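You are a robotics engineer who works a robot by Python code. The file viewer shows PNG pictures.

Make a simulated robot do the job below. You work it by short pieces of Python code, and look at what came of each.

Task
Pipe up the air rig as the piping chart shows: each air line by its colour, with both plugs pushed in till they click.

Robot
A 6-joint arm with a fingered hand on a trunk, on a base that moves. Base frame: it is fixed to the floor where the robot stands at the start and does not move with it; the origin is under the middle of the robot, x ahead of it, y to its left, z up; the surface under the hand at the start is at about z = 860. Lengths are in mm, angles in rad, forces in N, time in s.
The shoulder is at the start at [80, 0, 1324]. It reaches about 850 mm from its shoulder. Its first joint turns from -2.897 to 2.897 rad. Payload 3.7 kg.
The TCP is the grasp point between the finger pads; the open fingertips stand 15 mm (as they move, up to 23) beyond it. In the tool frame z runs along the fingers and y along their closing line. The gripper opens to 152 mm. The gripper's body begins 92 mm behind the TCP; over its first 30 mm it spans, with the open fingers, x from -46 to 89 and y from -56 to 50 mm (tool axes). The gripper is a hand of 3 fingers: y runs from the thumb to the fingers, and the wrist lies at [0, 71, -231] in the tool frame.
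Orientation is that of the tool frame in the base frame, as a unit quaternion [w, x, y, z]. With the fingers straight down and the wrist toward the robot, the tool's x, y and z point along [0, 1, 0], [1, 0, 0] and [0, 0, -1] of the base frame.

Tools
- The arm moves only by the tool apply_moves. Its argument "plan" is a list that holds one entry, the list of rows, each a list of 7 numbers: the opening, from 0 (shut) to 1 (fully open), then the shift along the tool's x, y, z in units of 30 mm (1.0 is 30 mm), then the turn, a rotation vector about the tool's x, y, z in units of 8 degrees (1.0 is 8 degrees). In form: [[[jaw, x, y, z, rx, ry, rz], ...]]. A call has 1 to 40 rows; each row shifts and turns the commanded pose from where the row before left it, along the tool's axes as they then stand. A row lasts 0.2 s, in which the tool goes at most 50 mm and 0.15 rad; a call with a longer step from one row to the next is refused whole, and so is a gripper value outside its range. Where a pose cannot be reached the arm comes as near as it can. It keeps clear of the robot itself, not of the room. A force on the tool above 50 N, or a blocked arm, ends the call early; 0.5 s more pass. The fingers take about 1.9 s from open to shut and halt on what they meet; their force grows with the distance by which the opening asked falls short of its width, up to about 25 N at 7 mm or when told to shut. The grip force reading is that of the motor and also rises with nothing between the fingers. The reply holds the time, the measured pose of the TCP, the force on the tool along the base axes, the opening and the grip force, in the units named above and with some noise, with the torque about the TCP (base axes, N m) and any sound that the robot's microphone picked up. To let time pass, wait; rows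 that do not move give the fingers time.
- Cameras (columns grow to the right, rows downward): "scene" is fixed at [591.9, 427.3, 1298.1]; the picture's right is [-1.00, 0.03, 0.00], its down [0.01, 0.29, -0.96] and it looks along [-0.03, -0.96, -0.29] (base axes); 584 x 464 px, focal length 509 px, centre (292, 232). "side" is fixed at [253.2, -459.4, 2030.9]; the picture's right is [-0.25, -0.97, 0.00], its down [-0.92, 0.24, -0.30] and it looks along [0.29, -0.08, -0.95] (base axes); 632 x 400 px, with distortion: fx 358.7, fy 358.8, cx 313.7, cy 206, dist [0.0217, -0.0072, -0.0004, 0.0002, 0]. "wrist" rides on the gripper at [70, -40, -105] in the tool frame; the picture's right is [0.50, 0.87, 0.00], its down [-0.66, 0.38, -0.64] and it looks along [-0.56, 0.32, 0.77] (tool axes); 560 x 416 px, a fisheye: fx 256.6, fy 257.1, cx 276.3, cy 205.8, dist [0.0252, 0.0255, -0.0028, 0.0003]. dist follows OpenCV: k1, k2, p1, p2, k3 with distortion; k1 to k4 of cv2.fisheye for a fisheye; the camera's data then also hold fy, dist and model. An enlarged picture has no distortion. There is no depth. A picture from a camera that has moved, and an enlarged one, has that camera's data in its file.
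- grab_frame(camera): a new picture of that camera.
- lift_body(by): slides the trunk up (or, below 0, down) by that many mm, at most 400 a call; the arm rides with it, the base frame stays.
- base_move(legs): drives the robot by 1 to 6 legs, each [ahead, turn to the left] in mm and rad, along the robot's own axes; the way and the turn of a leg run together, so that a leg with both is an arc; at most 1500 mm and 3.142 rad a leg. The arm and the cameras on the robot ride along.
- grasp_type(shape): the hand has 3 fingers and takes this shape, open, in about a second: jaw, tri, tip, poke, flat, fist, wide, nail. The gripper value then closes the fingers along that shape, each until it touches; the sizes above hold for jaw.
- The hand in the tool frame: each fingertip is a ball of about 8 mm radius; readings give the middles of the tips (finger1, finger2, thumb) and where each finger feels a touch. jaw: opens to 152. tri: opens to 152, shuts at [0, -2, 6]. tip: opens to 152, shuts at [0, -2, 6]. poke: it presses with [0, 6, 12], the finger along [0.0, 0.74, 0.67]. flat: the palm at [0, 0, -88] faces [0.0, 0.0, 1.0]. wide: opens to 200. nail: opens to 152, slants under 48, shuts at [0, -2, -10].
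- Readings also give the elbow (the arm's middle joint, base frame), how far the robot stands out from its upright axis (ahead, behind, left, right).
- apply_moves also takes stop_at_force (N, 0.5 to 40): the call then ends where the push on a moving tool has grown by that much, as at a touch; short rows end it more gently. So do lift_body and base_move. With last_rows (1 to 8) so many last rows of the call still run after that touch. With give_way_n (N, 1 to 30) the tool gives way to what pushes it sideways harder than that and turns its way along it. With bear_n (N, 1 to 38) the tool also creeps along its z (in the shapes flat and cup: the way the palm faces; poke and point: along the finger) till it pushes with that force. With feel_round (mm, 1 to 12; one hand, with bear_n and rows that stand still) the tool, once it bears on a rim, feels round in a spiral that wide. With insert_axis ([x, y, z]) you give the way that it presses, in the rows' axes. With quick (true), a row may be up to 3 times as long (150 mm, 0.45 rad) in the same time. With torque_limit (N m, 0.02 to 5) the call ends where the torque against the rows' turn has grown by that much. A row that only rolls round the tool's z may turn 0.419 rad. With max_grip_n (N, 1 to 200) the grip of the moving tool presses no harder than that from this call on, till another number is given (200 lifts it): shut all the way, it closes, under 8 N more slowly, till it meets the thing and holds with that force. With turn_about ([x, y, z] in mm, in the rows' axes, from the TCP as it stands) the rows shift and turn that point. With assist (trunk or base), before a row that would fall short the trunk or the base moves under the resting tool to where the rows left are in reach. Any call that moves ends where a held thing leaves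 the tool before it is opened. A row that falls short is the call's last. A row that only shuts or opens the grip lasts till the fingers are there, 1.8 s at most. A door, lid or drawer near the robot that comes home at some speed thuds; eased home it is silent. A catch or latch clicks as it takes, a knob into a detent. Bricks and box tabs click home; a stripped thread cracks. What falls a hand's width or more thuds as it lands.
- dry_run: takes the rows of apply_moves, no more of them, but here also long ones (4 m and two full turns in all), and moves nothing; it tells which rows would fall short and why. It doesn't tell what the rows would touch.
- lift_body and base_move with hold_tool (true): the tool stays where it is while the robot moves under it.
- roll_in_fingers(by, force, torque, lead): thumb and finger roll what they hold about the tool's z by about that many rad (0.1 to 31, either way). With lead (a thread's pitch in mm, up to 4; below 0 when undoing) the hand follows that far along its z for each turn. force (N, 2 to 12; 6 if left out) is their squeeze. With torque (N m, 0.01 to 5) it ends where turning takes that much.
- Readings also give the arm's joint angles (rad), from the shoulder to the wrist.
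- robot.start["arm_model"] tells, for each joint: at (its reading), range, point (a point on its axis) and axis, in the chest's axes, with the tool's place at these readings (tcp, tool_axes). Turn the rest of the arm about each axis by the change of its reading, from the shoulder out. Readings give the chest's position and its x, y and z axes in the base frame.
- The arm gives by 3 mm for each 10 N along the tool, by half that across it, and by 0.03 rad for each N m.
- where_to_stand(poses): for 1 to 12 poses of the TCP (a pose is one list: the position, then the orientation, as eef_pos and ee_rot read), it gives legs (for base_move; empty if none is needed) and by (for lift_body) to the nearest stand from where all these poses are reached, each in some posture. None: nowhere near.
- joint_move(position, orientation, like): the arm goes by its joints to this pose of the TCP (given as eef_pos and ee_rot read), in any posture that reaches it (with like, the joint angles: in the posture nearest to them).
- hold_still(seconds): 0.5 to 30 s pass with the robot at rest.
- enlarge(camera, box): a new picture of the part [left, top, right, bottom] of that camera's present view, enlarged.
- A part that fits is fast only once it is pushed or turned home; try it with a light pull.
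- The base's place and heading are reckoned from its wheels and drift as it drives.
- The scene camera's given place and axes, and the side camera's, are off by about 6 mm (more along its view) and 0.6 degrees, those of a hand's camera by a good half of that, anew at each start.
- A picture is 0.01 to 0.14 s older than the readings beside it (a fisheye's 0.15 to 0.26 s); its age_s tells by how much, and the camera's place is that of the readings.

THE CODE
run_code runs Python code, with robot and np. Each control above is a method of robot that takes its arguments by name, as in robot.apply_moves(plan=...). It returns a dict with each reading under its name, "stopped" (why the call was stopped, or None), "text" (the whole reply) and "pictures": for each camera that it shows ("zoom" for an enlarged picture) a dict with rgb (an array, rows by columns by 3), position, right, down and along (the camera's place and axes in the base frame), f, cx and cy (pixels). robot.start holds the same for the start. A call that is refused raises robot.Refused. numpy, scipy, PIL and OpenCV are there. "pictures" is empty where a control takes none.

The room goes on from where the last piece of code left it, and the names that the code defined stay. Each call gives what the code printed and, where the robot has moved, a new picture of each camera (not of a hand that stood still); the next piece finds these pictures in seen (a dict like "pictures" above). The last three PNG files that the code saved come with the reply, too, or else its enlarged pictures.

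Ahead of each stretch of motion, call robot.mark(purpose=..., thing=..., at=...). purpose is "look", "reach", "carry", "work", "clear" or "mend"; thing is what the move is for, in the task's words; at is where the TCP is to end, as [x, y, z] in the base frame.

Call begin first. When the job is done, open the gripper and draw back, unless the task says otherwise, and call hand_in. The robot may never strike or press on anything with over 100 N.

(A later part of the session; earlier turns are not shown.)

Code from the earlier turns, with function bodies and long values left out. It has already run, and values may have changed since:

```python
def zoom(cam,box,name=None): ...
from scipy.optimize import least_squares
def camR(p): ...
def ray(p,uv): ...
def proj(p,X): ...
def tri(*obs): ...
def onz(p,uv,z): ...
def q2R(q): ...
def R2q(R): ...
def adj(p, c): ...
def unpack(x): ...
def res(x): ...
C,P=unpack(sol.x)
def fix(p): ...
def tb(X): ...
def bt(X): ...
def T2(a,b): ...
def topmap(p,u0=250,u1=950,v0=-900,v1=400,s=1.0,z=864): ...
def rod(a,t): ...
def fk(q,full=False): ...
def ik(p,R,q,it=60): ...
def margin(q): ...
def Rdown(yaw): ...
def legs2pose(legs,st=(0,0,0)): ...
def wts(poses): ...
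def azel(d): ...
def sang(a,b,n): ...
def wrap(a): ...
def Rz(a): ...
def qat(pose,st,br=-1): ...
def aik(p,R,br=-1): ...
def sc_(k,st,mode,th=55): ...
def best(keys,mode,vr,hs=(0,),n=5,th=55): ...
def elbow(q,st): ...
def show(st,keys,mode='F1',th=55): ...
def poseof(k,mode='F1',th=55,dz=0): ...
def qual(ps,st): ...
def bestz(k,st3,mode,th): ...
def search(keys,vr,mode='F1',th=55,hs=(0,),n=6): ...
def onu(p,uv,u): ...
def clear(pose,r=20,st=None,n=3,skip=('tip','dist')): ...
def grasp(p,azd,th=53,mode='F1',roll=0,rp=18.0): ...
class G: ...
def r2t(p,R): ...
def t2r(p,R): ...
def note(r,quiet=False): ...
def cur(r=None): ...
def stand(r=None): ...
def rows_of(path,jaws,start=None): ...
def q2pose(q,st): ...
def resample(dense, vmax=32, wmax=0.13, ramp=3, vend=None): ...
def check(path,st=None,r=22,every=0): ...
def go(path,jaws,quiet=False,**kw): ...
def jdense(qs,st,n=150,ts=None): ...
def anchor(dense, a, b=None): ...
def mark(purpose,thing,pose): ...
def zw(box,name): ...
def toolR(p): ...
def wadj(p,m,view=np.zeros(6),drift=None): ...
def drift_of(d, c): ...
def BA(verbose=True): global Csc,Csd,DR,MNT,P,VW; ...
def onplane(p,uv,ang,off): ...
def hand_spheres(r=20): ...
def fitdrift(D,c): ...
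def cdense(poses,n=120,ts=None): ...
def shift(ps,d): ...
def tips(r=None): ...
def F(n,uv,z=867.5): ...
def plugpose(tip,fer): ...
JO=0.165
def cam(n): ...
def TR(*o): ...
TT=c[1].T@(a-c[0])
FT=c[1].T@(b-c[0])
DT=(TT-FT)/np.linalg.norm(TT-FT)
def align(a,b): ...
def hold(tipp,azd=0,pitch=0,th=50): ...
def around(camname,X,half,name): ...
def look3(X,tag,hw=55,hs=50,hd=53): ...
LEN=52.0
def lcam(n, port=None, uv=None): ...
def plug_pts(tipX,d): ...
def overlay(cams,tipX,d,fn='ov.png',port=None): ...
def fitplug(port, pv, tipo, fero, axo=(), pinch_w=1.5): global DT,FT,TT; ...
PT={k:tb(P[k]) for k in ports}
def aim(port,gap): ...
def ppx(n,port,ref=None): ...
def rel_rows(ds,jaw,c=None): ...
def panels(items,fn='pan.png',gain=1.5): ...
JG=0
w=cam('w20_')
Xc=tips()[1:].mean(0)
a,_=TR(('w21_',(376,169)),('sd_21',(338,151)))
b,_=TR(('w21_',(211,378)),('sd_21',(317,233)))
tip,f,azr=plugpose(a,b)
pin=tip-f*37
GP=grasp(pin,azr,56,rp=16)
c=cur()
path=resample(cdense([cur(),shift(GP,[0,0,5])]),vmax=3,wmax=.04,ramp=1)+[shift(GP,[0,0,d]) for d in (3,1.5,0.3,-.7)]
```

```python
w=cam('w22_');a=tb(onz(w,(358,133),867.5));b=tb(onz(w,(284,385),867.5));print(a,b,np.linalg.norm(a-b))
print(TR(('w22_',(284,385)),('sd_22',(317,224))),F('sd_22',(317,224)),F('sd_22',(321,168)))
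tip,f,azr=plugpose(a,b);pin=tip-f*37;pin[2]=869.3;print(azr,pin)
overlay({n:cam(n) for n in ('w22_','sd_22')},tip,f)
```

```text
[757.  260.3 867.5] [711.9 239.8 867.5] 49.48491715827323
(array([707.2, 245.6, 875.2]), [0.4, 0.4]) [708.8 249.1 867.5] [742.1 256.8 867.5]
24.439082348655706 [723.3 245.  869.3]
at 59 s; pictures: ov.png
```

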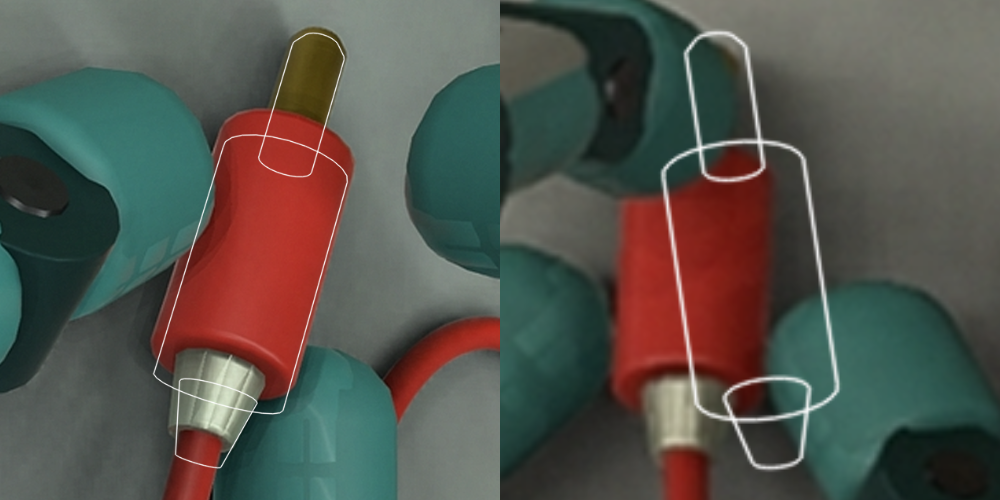

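```python
def fitfree(tipo,fero,axo=(),X0=None,d0=None,zprior=None,show=True):
    ns=list(dict.fromkeys(list(tipo)+list(fero)+[n for n,_ in axo]));cams={n:cam(n) for n in ns};sig=lambda n:2.5 if n[0]=='w' else 1.5
    def un(x): return x[:3],np.array([np.cos(x[3])*np.cos(x[4]),np.sin(x[3])*np.cos(x[4]),np.sin(x[4])])
    def res(x):
        X,d=un(x);r=[]
        for n,uv in tipo.items(): r+=list((proj(cams[n],bt(X))[0]-uv)/sig(n))
        for n,uv in fero.items(): r+=list((proj(cams[n],bt(X-LEN*d))[0]-uv)/sig(n))
        for n,uv in axo:
            a,b=proj(cams[n],[bt(X),bt(X-LEN*d)]);t=(b-a)/np.linalg.norm(b-a);r.append((t[0]*(uv[1]-a[1])-t[1]*(uv[0]-a[0]))/sig(n))
        if zprior: r+=[(X[2]-867.5)/zprior,((X-LEN*d)[2]-867.5)/zprior]
        return np.array(r)
    az,el=azel(d0);s=least_squares(res,np.r_[X0,az,-el],x_scale=[1,1,1,.02,.02]);X,d=un(s.x)
    print('tip',X,'fer',X-LEN*d,'yaw,pitch',np.degrees(s.x[3:]),'res',s.fun.round(1))
    if show: overlay(cams,X,d)
    return X,d
X,d=fitfree({'w22_':(358,133)},{'w22_':(284,385),'sd_22':(317,224)},[('sd_22',(319.5,180))],tip,f)
print(X-37*d,tips())
```

```text
tip [756.7 260.5 867.8] fer [707.4 245.7 875.3] yaw,pitch [16.7 -8.3] res [ 0.  -0.  -0.2  0.3 -0.1 -0.7  0.1]
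[721.6 249.9 873.1] [[739.4 253.8 895.2]
 [723.7 234.9 869.5]
 [721.8 270.2 870.3]]
at 59 s; pictures: ov.png
```

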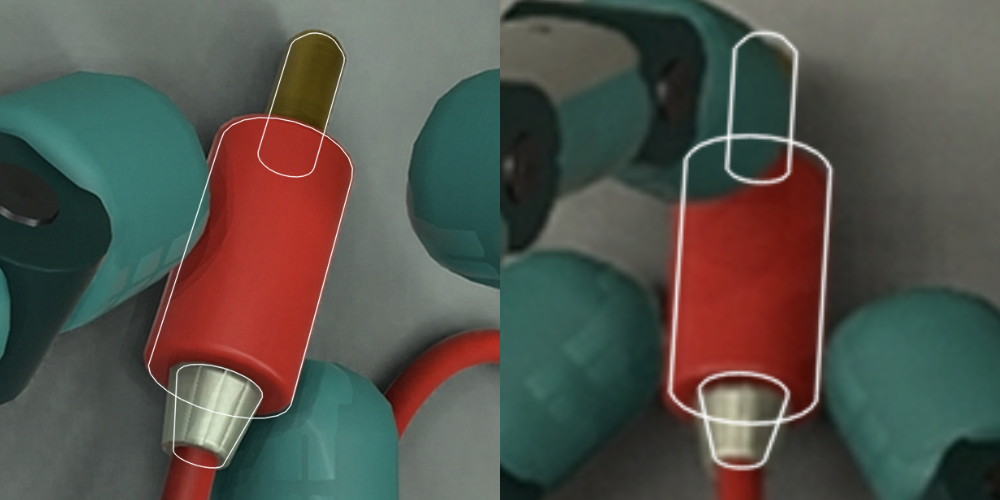

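```python
c=cur();pm=tips()[1:].mean(0);Rr=Rz(np.radians(10));newpm=np.array([720.8,250.6,pm[2]])
g=(newpm+Rr@(c[0]-pm),Rr@c[1])
path=resample(cdense([c,g]),vmax=3,wmax=.06,ramp=1)
r=go(path,JO,quiet=True)
c=cur()
r=go([shift(c,[0,0,-.8]),shift(c,[0,0,-1.2]),shift(c,[0,0,-1.2])],0.108,max_grip_n=9);print(r['fingertips'],tips())
around('wrist',pin,80,'w23_');around('side',pin,53,'sd_23')
```

```text
t 61.3 stop None tcp [720.3 248.8 880.3] F [-0.4  0.2  0.6] w 18.4 gf 6.4 q [-50.  21.  81.  26. -64.  56.]
{'touch': [[2.2, 1.2, 4.9], [-9.5, 3.2, 5.3], [-2.1, -11.7, 4.5]], "joints allow a turn about the tool's z of": [1.396, -4.712]}
[[8.0, 4.3, 2.7], [-14.2, 7.5, 5.4], [-0.1, -15.9, 6.2]] [[727.4 250.6 886.3]
 [723.  235.4 870.3]
 [718.  262.2 870.1]]
at 61 s; pictures: scene, wrist, side, 197_zoom.png, 199_zoom.png
```

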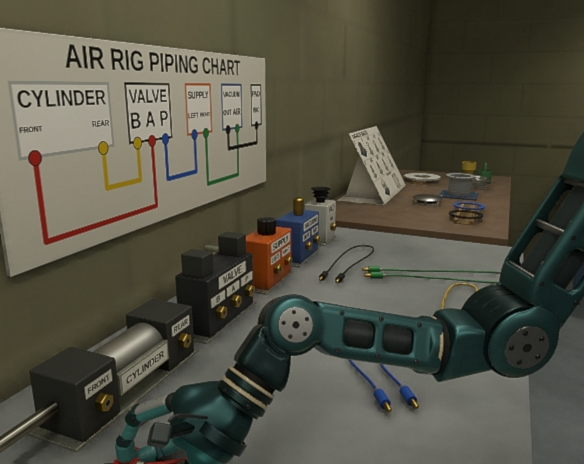

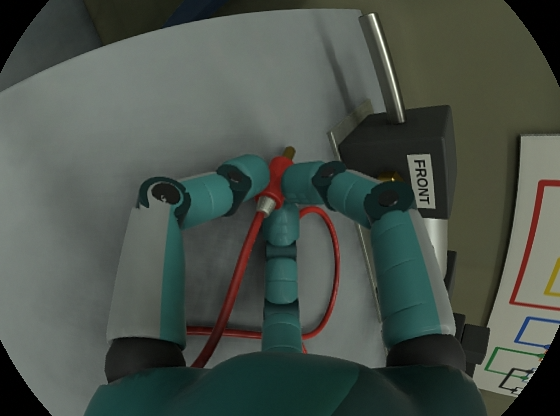

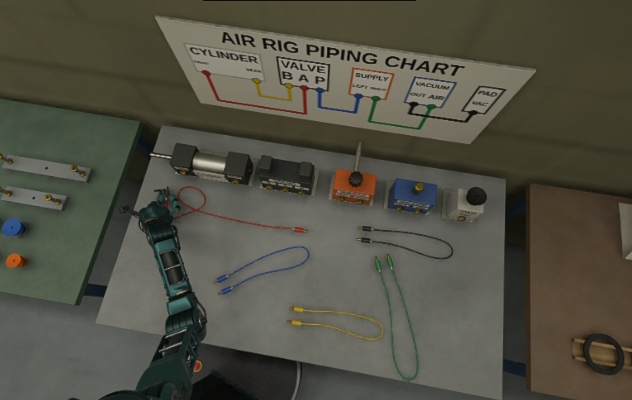

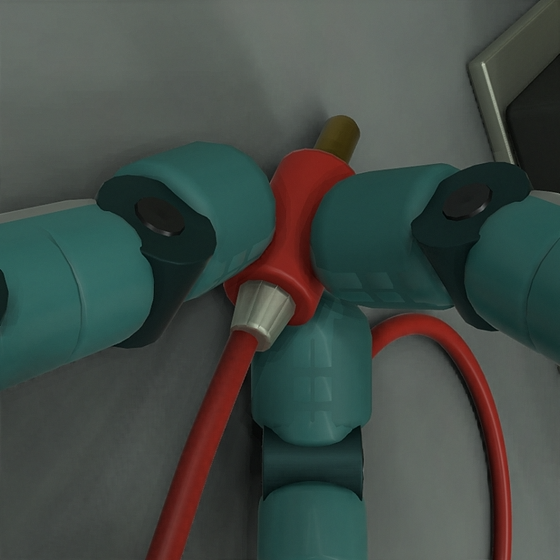

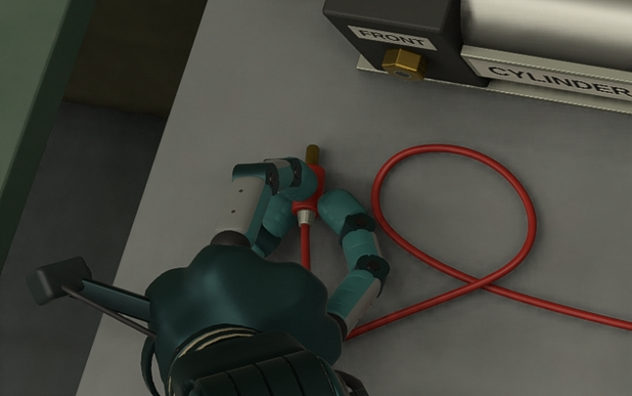

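```python
JG=0
r=note(robot.apply_moves(plan=[rel_rows([[0,0,0]]*2,JG)],max_grip_n=12));print(r['fingertips'],tips())
around('wrist',pin,80,'w24_');around('side',pin,53,'sd_24')
panels([('w24_',(290,240),150),('sd_24',(310,190),55)])
```

```text
t 62.2 stop None tcp [720.1 248.7 880.2] F [-1.2  0.8 -0.1] w 16.8 gf 8.6 q [-50.  21.  81.  26. -64.  56.]
{'mean force': [-0.07, -0.02, 0.23], 'touch': [[1.9, 0.0, 4.9], [-10.0, 2.8, 5.7], [-2.0, -10.8, 5.7]], "joints allow a turn about the tool's z of": [1.396, -4.712]}
[[6.7, 4.3, 1.4], [-14.2, 7.5, 5.4], [-0.1, -15.9, 6.2]] [[725.6 249.6 886. ]
 [722.8 235.3 870.2]
 [717.8 262.2 870. ]]
at 62 s; pictures: scene, wrist, side, pan.png
```

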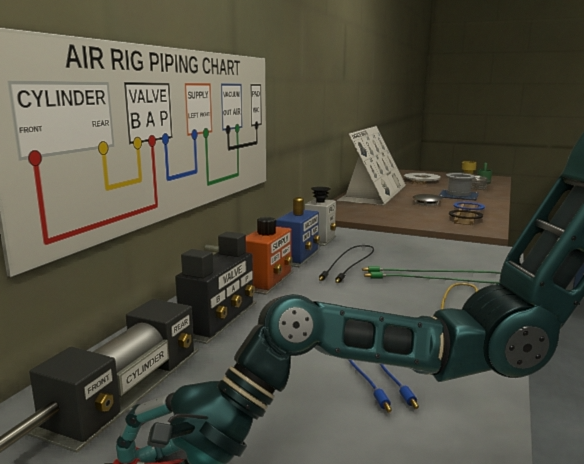

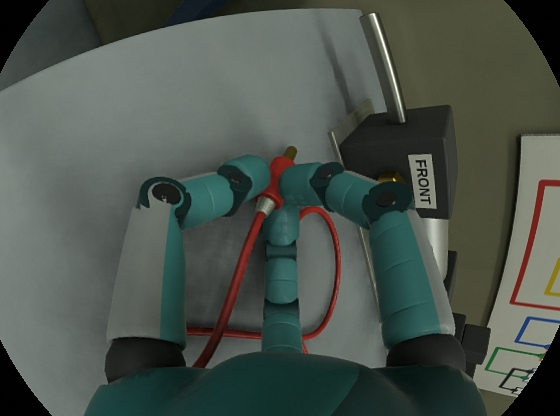

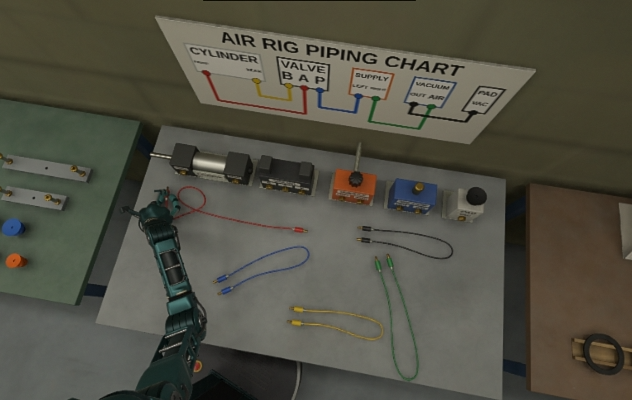

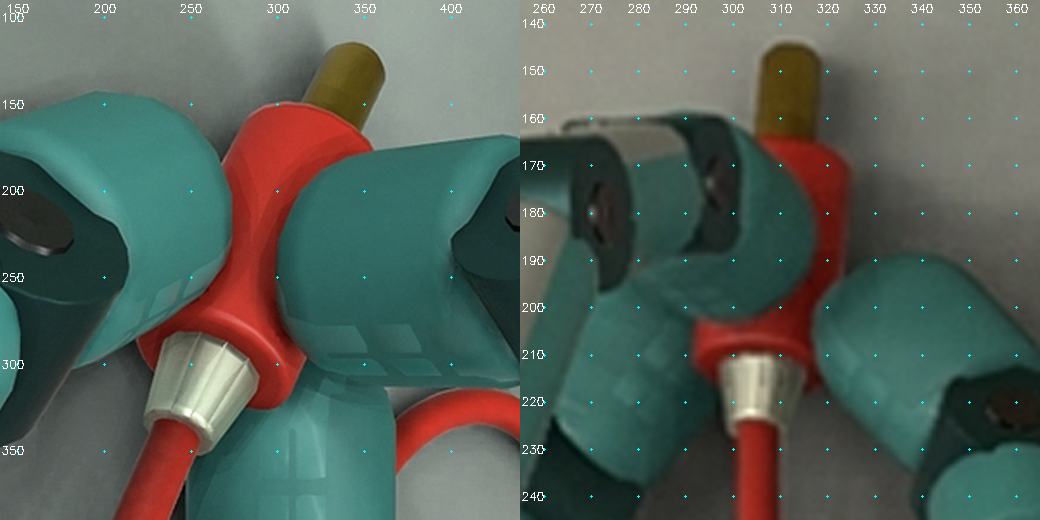

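```python
X,d=fitfree({'w24_':(345,126),'sd_24':(312,146)},{'w24_':(241,341),'sd_24':(305,225.5)},[],X,d)
def sethold(X,d):
    global TT,DT,FT
    c=cur();TT=c[1].T@(X-c[0]);DT=c[1].T@d;FT=TT-LEN*DT
    pm=tips()[1:].mean(0);e=pm-X;print('theta eff',round(np.degrees(np.arcsin(DT[2])),1),'pinch behind tip',round(float(-e@d),1),'pinch off axis',e-d*(e@d))
sethold(X,d)
def hold(tipp,azd=0,pitch=0):
    th=np.degrees(np.arcsin(DT[2]));R=grasp([0,0,0],azd,th)[1];a=np.radians(azd);p=np.radians(pitch)
    R=align(R@DT,np.array([np.cos(a)*np.cos(p),np.sin(a)*np.cos(p),np.sin(p)]))@R
    return np.array(tipp,float)-R@TT,R
goal=hold(PT['FRONT']+[-12,0,0]);c=cur()
via=[c,shift(c,[0,0,14]),hold([765,228,898],6,-5),goal]
path=resample(cdense(via),vmax=12,wmax=.07,ramp=1);check(path,every=1,r=15);print(clear(hold(PT['FRONT']+[16,0,0]),r=15,st=stand(),n=4))
```

```text
tip [755.8 259.1 866.7] fer [706.2 245.9 875. ] yaw,pitch [14.9 -9.2] res [ 0.  -0.4  0.6  0.  -0.1  0.4 -0.4 -0.3]
theta eff 65.1 pinch behind tip 37.0 pinch off axis [-0.1 -1.  -2.5]
rows 7 qmin [-51.  18.  83.  12. -67.  57.] qmax [-50.  21.  88.  26. -53.  70.] max dq 3.4 margin 48.5 clear (13.0, 'table', 'thdj') 0
   0 [720.1 248.7 888. ] [-50.  21.  83.  26. -65.  57.] (13.0, 'table', 'thdj')
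   1 [720.7 246.  898.9] [-50.  21.  85.  24. -67.  59.] (23.7, 'table', 'thdj')
   2 [723.1 236.1 904.5] [-51.  20.  87.  21. -65.  62.] (28.6, 'table', 'thdj')
   3 [726.2 225.8 908. ] [-51.  19.  88.  18. -62.  66.] (31.5, 'table', 'thdj')
   4 [731.7 215.8 910.6] [-51.  18.  88.  15. -59.  68.] (33.3, 'table', 'thdj')
   5 [739.5 207.2 912.1] [-51.  18.  87.  13. -56.  69.] (34.2, 'table', 'thdj')
   6 [745.3 201.9 912.5] [-51.  18.  86.  12. -53.  70.] (30.4, 'hexFRONT', 'f1tip')
[(3.4, 'hexFRONT', 'f1tip'), (16.0, 'capF', 'f1tip'), (28.5, 'barrel', 'f2tip'), (34.0, 'table', 'f2dj')]
at 62 s; pictures: ov.png
```

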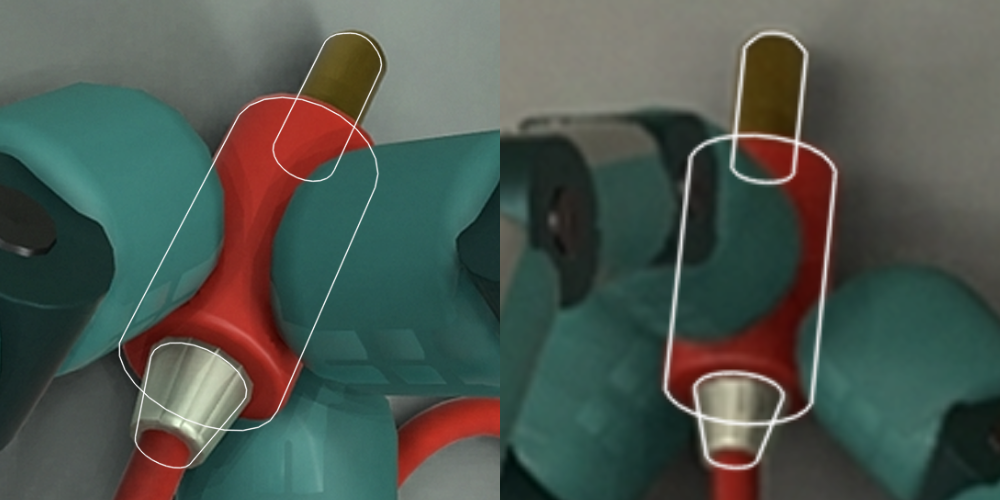

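```python
mark('carry','red air line plug to cylinder FRONT',goal)
r=go(path,JG);print(r['fingertips'])
def looks(port,tag,back=28):
    tp,fp=look3(PT[port]+[-back,0,0],tag,hw=70);it=[]
    for n in ('w'+tag+'_','sc_'+tag,'sd_'+tag):
        uv=proj(cam(n),[P[port],bt(tp),bt(fp)]);print(n,uv.round(0).tolist())
        c=(uv.max(0)+uv.min(0))/2;h=max((uv.max(0)-uv.min(0)).max()/2*1.25,45);it.append((n,c,h))
    panels(it)
looks('FRONT','25')
```

```text
t 64.1 stop None tcp [745.9 204.7 913.1] F [ 1.3 -0.  -0.4] w 16.9 gf 8.1 q [-51.  18.  87.  12. -54.  70.]
{'touch': [[2.7, -0.7, 5.9], [-10.1, 3.1, 5.3], [-2.0, -11.5, 5.3]], "joints allow a turn about the tool's z of": [0.873, -5.061]}
[[6.7, 4.3, 1.4], [-14.2, 7.5, 5.4], [-0.1, -15.9, 6.2]]
w25_ [[332.0, 185.0], [305.0, 213.0], [187.0, 457.0]]
sc_25 [[193.0, 204.0], [225.0, 222.0], [420.0, 279.0]]
sd_25 [[332.0, 156.0], [321.0, 173.0], [295.0, 258.0]]
at 64 s; pictures: scene, wrist, side, pan.png
```

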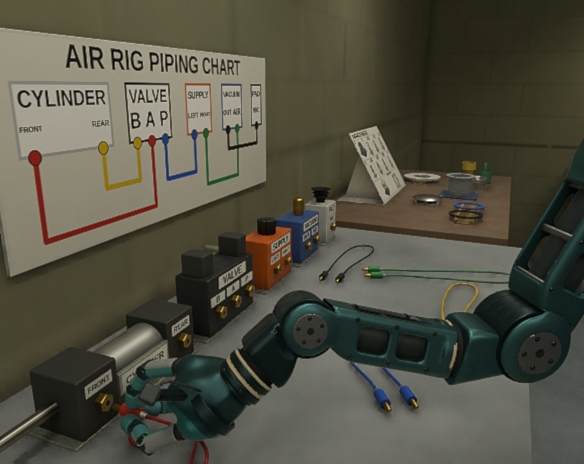

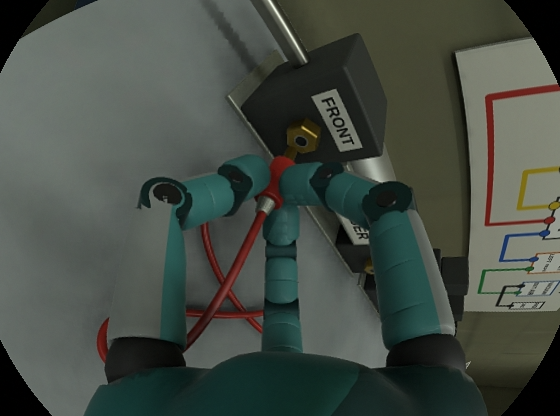

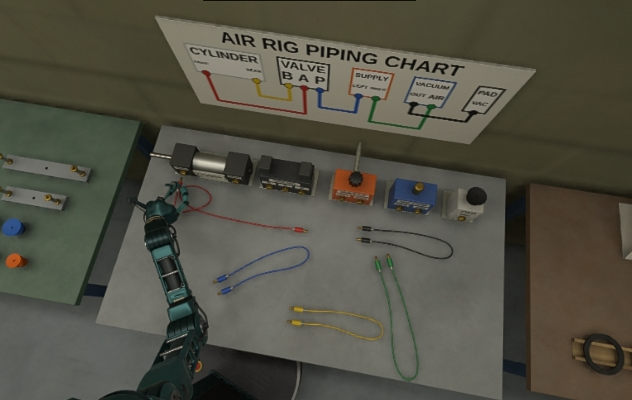

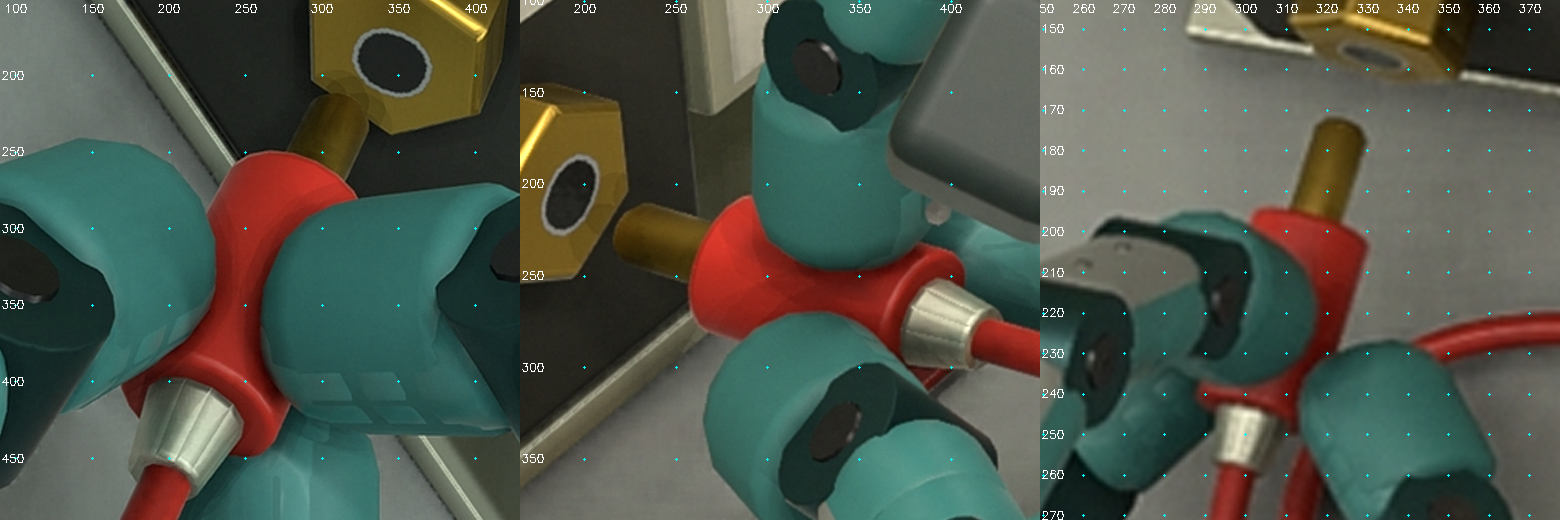

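```python
X,d=fitplug('FRONT',{'w25_':(345,192),'sc_25':(192.5,206),'sd_25':(332,156.5)},{'w25_':(311,223),'sc_25':(223,228),'sd_25':(323.5,174.5)},{'w25_':(198,462),'sc_25':(417,284),'sd_25':(298.5,258)},pinch_w=0);sethold(X,d)
```

```text
tip [785.7 205.2 903.5] rel port [-10.4   2.3  -1.5] yaw,pitch [ 0.  -0.7] +- [0.4 0.4 0.4] [0.5 0.5] res [ 0.8 -0.3  0.3  0.7  0.3 -0.5  0.6 -0.   0.2  0.5 -0.4  0.2] pinch from tip 38.0
theta eff 65.6 pinch behind tip 38.1 pinch off axis [-0.  -0.5 -0.9]
at 64 s; pictures: ov.png
```

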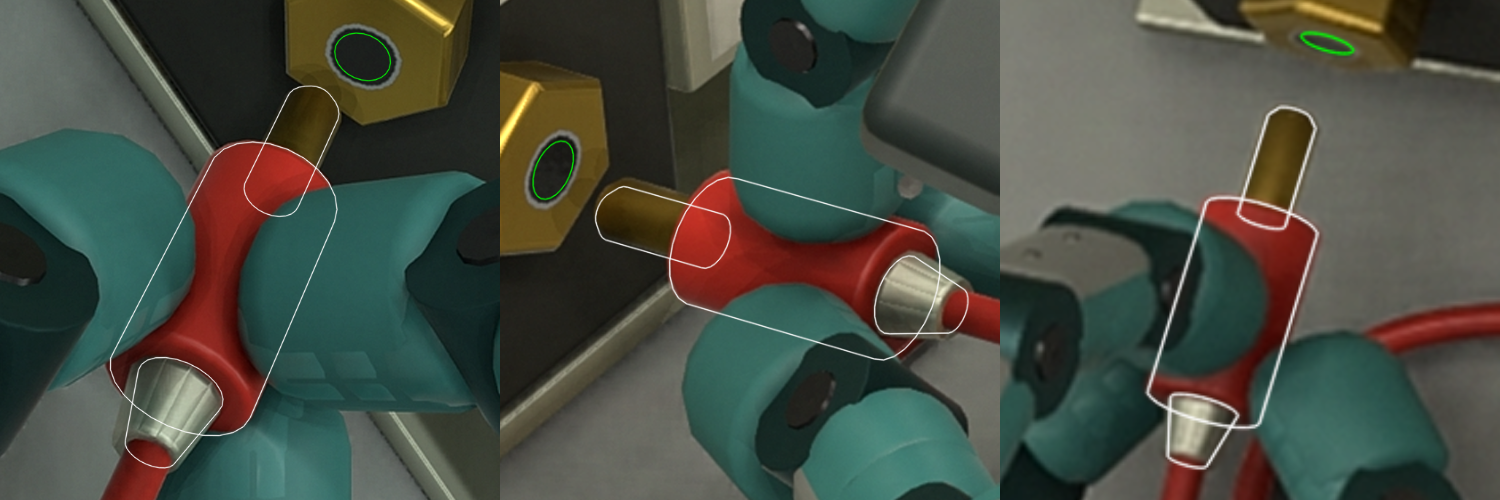

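```python
def tipnow(port):
    c=cur();return c[0]+c[1]@TT-PT[port]
def pnow(): return np.degrees(azel(cur()[1]@DT))*[1,-1]
mark('work','red air line plug into cylinder FRONT',aim('FRONT',-16))
path=[aim('FRONT',g) for g in (8,5,3,1.5)]
r=go(path,JG);print(tipnow('FRONT'),pnow())
```

```text
t 65.4 stop None tcp [754.2 200.1 913.7] F [ 0.7  0.2 -0.2] w 16.9 gf 8.5 q [-50.  19.  85.  13. -52.  68.]
{'touch': [[1.2, -0.3, 5.8], [-9.9, 3.0, 5.1], [-2.4, -11.4, 6.6]], "joints allow a turn about the tool's z of": [0.873, -5.061]}
[-1.9 -2.4 -0.2] [-0.1  0.3]
at 65 s; pictures: scene, wrist, side
```

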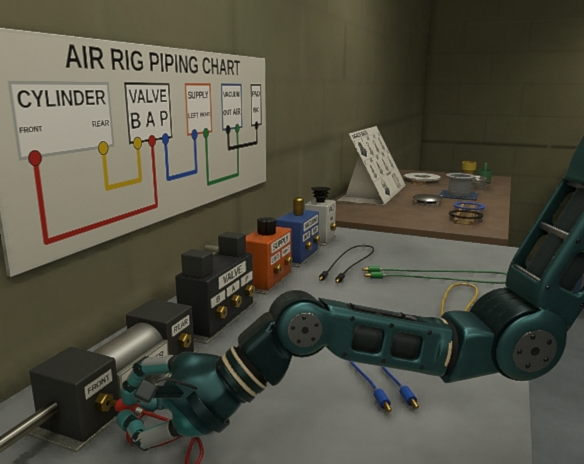

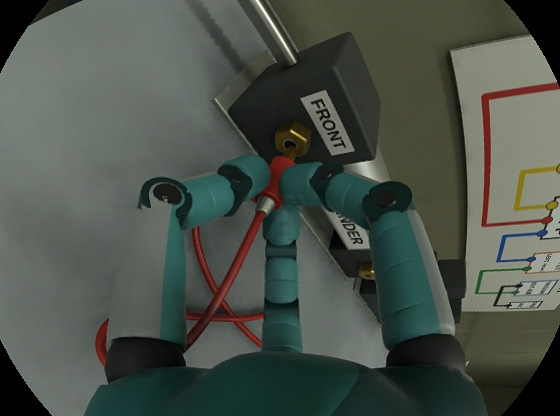

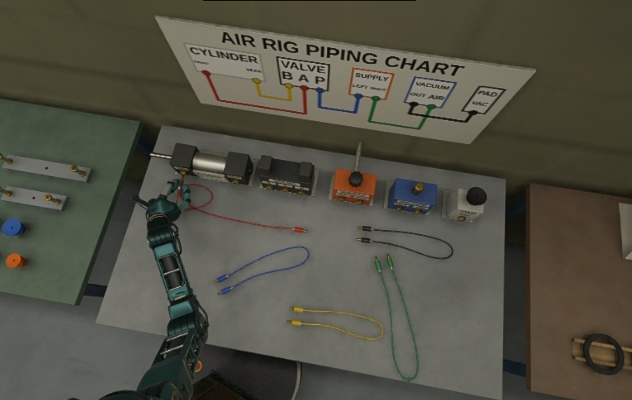

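```python
looks('FRONT','26')
```

```text
w26_ [[340.0, 178.0], [343.0, 196.0], [226.0, 435.0]]
sc_26 [[193.0, 204.0], [208.0, 201.0], [399.0, 259.0]]
sd_26 [[332.0, 156.0], [335.0, 160.0], [309.0, 245.0]]
at 65 s; pictures: pan.png
```

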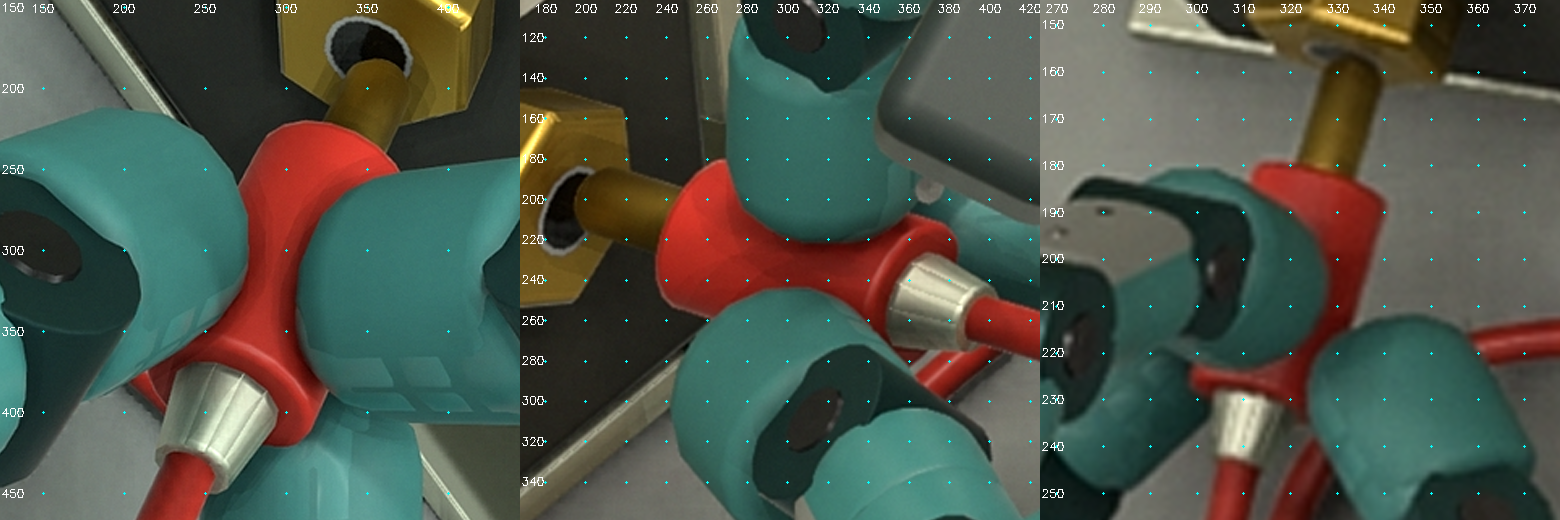

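```python
X,d=fitplug('FRONT',{'w26_':(351,177),'sc_26':(192.5,206),'sd_26':(332,156.5)},{'w26_':(357,194),'sc_26':(202,201),'sd_26':(334.5,159.5)},{'w26_':(243,435),'sc_26':(396,258),'sd_26':(309.5,243.5)},pinch_w=0);sethold(X,d)
```

```text
tip [794.7 200.8 905.4] rel port [-1.4 -2.   0.4] yaw,pitch [0.6 0.4] +- [0.4 0.4 0.4] [0.5 0.5] res [-0.4 -1.2  1.2 -0.1  0.  -0.3  0.2 -1.3  0.7  0.1  0.4  0.5] pinch from tip 38.6
theta eff 65.4 pinch behind tip 38.6 pinch off axis [ 0.  -0.3 -1.4]
at 65 s; pictures: ov.png
```

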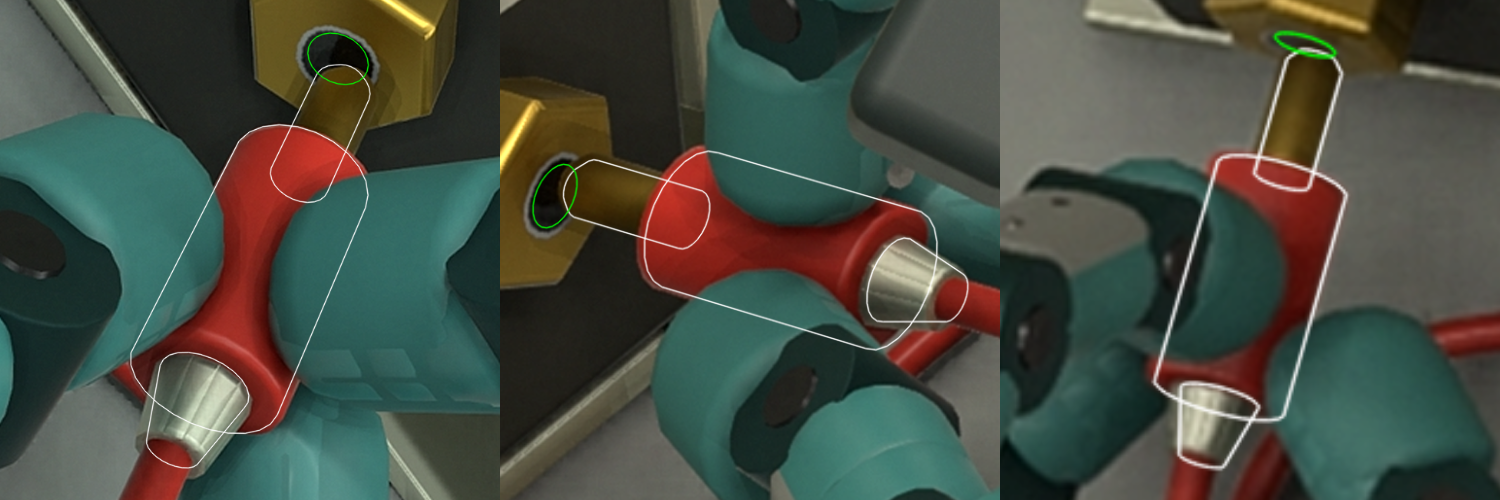

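```python
r=note(robot.apply_moves(plan=[rel_rows([[0.3,1.6,0.1],[0.6,1.7,0.1]],JG)]),True);print(tipnow('FRONT'))
ims=[]
for i in range(6):
    r=note(robot.apply_moves(plan=[rel_rows([[1.25,0,0],[2.5,0,0],[2.5,0,0],[2.5,0,0]],JG)]),True)
    Fm=tb(r['mean force']);print(i,tipnow('FRONT'),Fm,r['grip_force'],r['stopped'],{k:r[k] for k in r if 'sound' in k or 'heard' in k})
    around('scene',PT['FRONT']+[-22,0,0],50,'sc_p%d'%i);ims.append('sc_p%d'%i)
    if -Fm[0]>5.5 or r['stopped']: break
print(r['text'])
panels([(n,(300,240),110) for n in ims[-3:]])
```

```text
[ 0.6  0.1 -0.2]
0 [1.6 0.9 1.1] [-2.9 -0.2 -0.2] 12.1 None {}
1 [2.1 0.5 1.2] [-6.3  0.1  0. ] 12.0 None {}
t: 68.9
eef_pos: [770.4, -132.5, 914.6]
ee_rot: [0.257, 0.839, 0.026, 0.479]
force: [-5.4, 3.0, 0.0]
mean force: [-5.66, 2.75, 0.03]
wrist_torque: [-0.01, 0.03, 0.0]
grip_width: 17.2
grip_force: 12.0
shape: jaw
fingertips: [[5.7, 2.9, 1.1], [-13.0, 7.5, 4.9], [0.3, -14.6, 5.0]]
touch: [[3.7, 0.1, 8.4], [-11.2, 3.3, 4.8], [-3.9, -10.9, 5.4]]
joint angles: [-0.873, 0.34, 0.0, 1.466, 0.225, -0.913, 1.183]
elbow: [306.5, -126.2, 1012.7]
joints allow a turn about the tool's z of: [0.873, -5.061]
trunk travel left (down, up): [-684.0, 156.0]
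robot x, y, heading: [103.9, -78.6, -0.781]
stands out: [529.0, 268.0, 498.0, 304.0]
chest position: [102.7, -80.0, 1324.0]
chest axes: [[0.7085, -0.7057, 0.0011], [0.7057, 0.7085, 0.0003], [-0.001, 0.0005, 1.0]]
at 69 s; pictures: scene, wrist, side, pan.png
```

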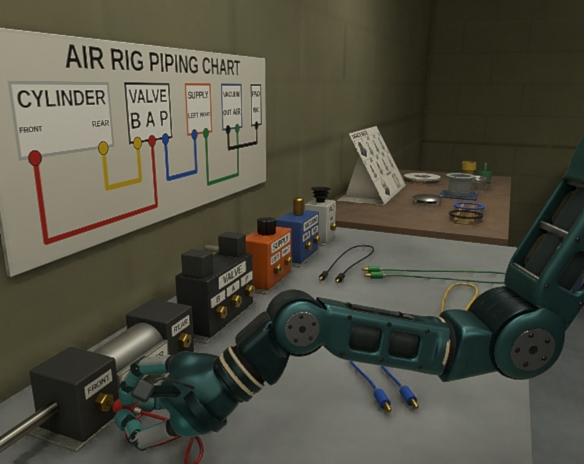

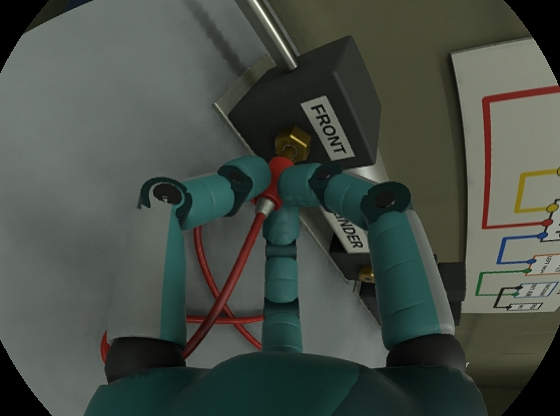

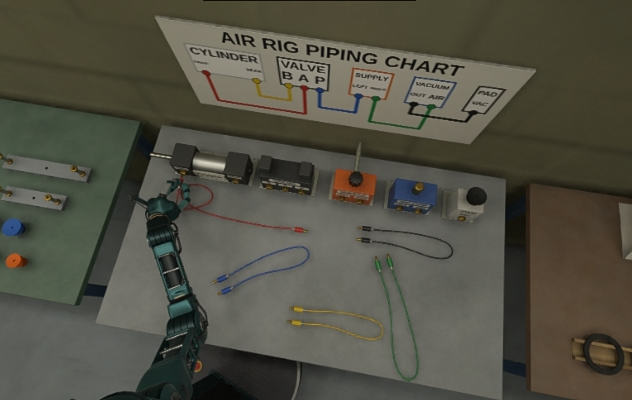

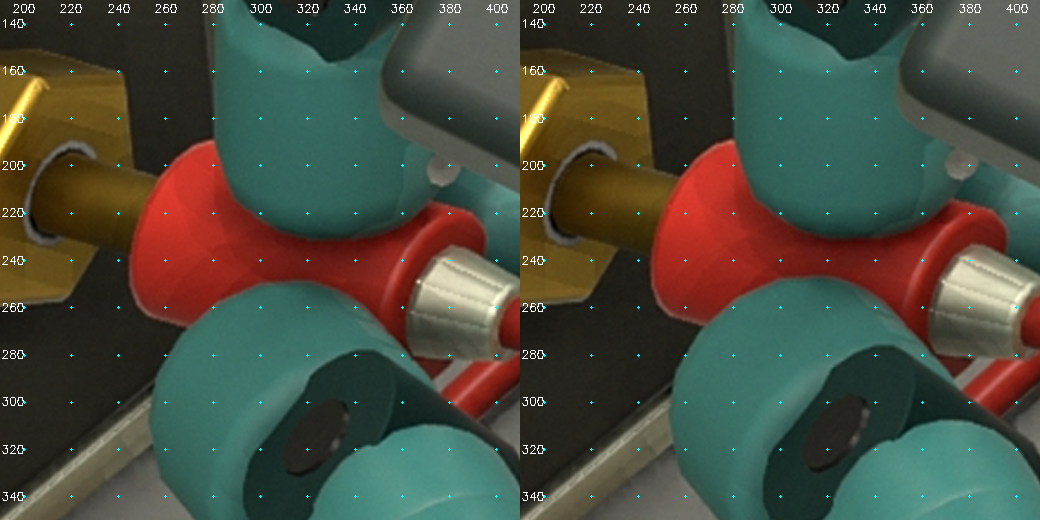

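```python
around('wrist',PT['FRONT']+[-4,0,0],30,'w27_');around('side',PT['FRONT']+[-22,0,0],53,'sd_27');around('scene',PT['FRONT']+[-4,0,0],30,'sc_27')
it=[]
for n,h in (('w27_',130),('sc_27',70),('sd_27',24)):
    uv=proj(cam(n),P['FRONT'])[0];it.append((n,uv,h));print(uv)
panels(it,gain=2.2)
```

```text
[301.2 257.8]
[273.6 234.2]
[325.7 167.5]
at 69 s; pictures: pan.png
```

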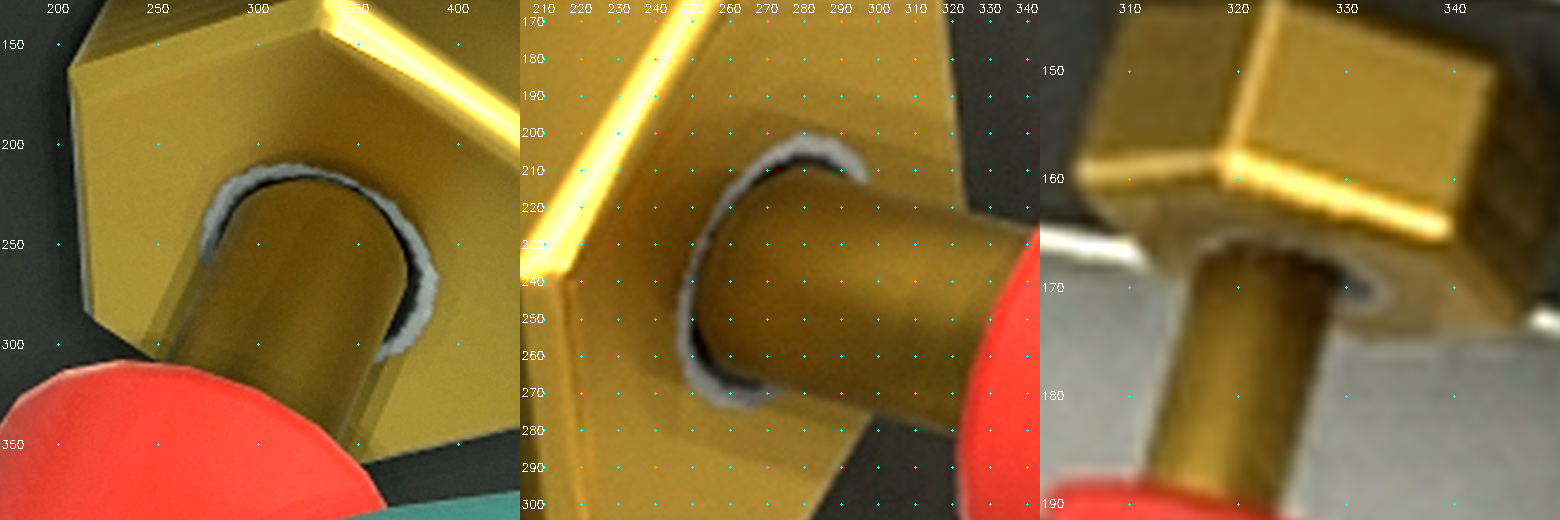

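```python
r=note(robot.apply_moves(plan=[rel_rows([[-2,0,0],[-3.5,-.3,-.3],[-3.5,-.8,-.9],[-3.5,-.8,-.9],[-3.5,-.8,-.9]],JG)]),True);print(tipnow('FRONT'),tb(r['mean force']))
ims=[]
for i in range(6):
    r=note(robot.apply_moves(plan=[rel_rows([[1.25,0,0],[2.5,0,0],[2.5,0,0],[2.5,0,0]],JG)]),True)
    Fm=tb(r['mean force']);print(i,tipnow('FRONT'),Fm,r['grip_force'],r['stopped'],{k:r[k] for k in r if 'sound' in k or 'heard' in k})
    around('scene',PT['FRONT']+[-22,0,0],50,'sc_p%d'%i);ims.append('sc_p%d'%i)
    if -Fm[0]>5.5 or r['stopped']: break
panels([(n,(300,240),110) for n in ims[-3:]],'p2.png')
def mouth(port,tag):
    around('wrist',PT[port]+[-4,0,0],30,'w%s_'%tag);around('side',PT[port]+[-22,0,0],53,'sd_'+tag);around('scene',PT[port]+[-4,0,0],30,'sc_'+tag)
    it=[]
    for n,h in (('w%s_'%tag,130),('sc_'+tag,70),('sd_'+tag,24)): it.append((n,proj(cam(n),P[port])[0],h))
    panels(it,gain=2.2)
mouth('FRONT','28')
```

```text
[ 1.6 -0.2 -0.1] [-0.4  0.1 -0. ]
0 [1.7 0.3 0. ] [-3.3  0.3 -0.1] 12.0 None {}
1 [ 2.1  0.4 -0.1] [-6.3  0.5  0.2] 12.0 None {}
at 73 s; pictures: scene, wrist, side, p2.png, pan.png
```

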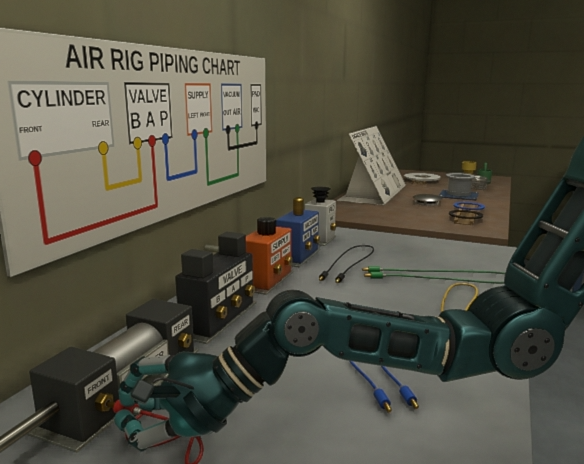

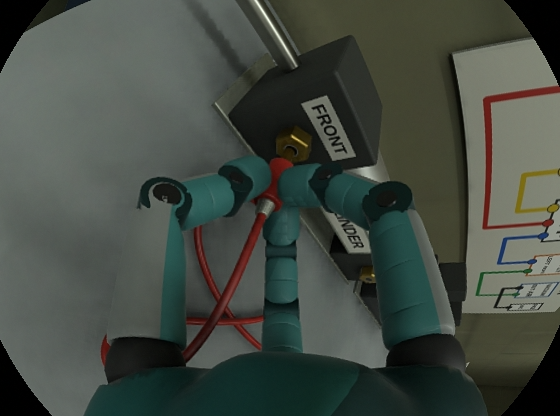

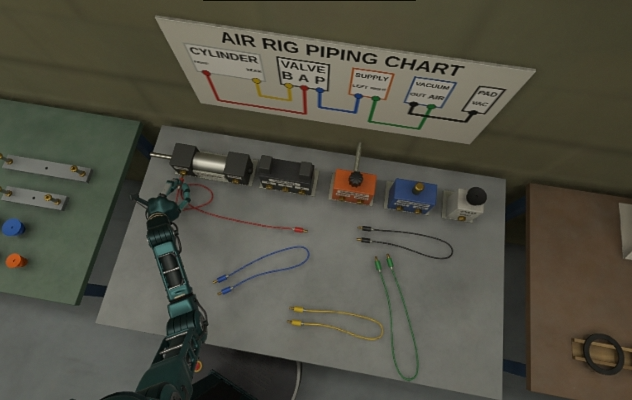

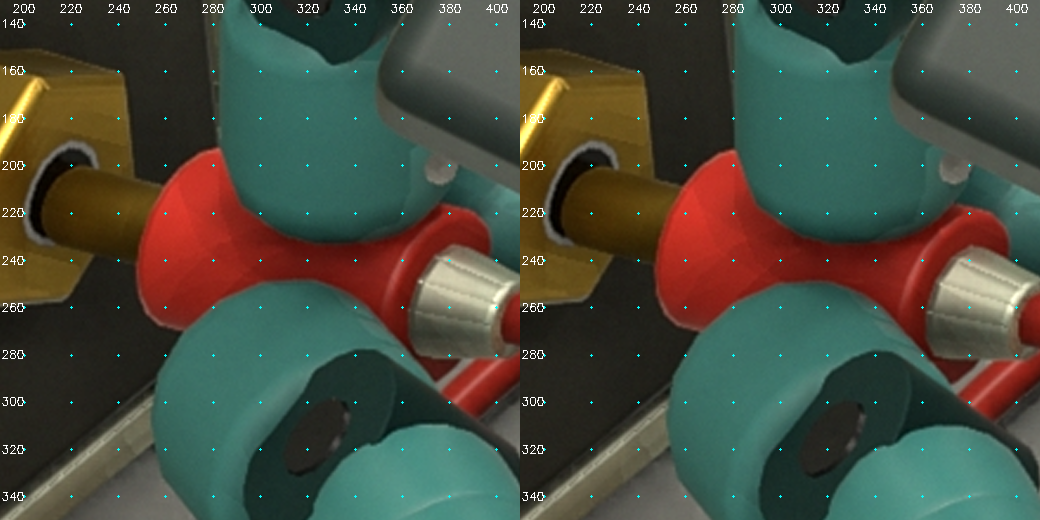

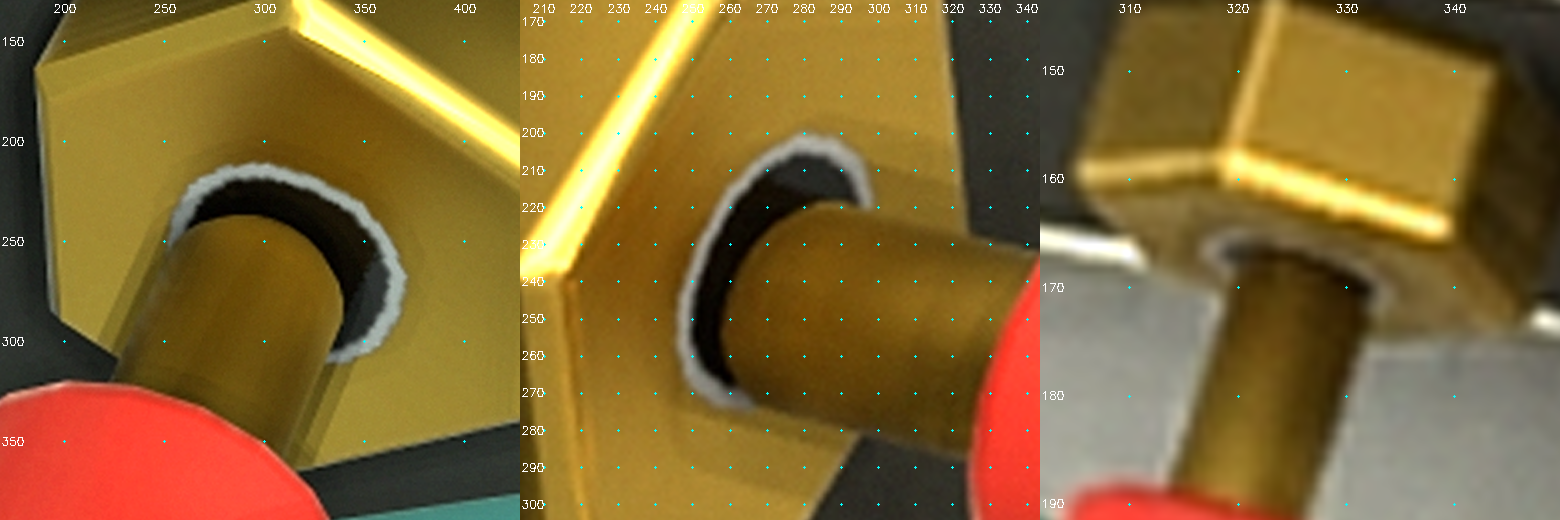

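```python
def mouthfit(port,views):
    # views: {picture:(ring centre pixel,[two pixels on the stem axis])}
    A=[];b=[]
    for n,(c,axp) in views.items():
        p=lcam(n,port,c);o,d1=ray(p,axp[0]);_,d2=ray(p,axp[1]);nn=tb(np.cross(d1,d2));nn/=np.linalg.norm(nn);o=tb(o)
        w=1/(.12 if n[0]=='w' else .2 if n[:2]=='sc' else .3)
        A.append(nn[1:]*w);b.append(nn@(o-PT[port])*w);print(n,'normal',nn.round(2).tolist(),'offset',round(float(nn@(o-PT[port])),2))
    x=np.linalg.lstsq(np.array(A),np.array(b),rcond=None)[0];print('dv,dz',x.round(2).tolist(),'res',(np.array(A)@x-b).round(1));return x
mouthfit('FRONT',{'w27_':((330.5,260.5),[(305.6,300),(287,340)]),'sc_27':((273.5,237),[(300,244.5),(320,250)]),'sd_27':((325.5,168),[(322.7,169),(318,187)])})
mouthfit('FRONT',{'w28_':((311.5,261.5),[(284,300),(267.3,340)]),'sc_28':((273.5,237),[(300,250.5),(320,256)]),'sd_28':((325.5,168),[(325.5,171),(320.7,188)])})
```

```text
w27_ normal [-0.01, 0.76, -0.66] offset 0.45
sc_27 normal [-0.02, 0.66, -0.75] offset 0.02
sd_27 normal [-0.03, 0.91, 0.41] offset 1.31
dv,dz [1.16, 0.75] res [-0.6  0.9  0.2]
w28_ normal [-0.04, 0.74, -0.68] offset 0.81
sc_28 normal [-0.02, 0.66, -0.75] offset 0.73
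sd_28 normal [-0.02, 0.91, 0.41] offset -0.43
dv,dz [0.04, -1.09] res [-0.3  0.6  0.1]
at 73 s; pictures: none, as the robot has not moved
```

```python
r=note(robot.apply_moves(plan=[rel_rows([[-2,0,0],[-3.5,0,0],[-3.5,0,.5],[-3.5,0,.95],[-3.5,0,.95],[-3.5,0,.95]],JG)]),True);print(tipnow('FRONT'),tb(r['mean force']))
mouth('FRONT','29')
```

```text
[1.8 0.3 0.1] [-3.3  0.2 -0.2]
at 75 s; pictures: scene, wrist, side, pan.png
```

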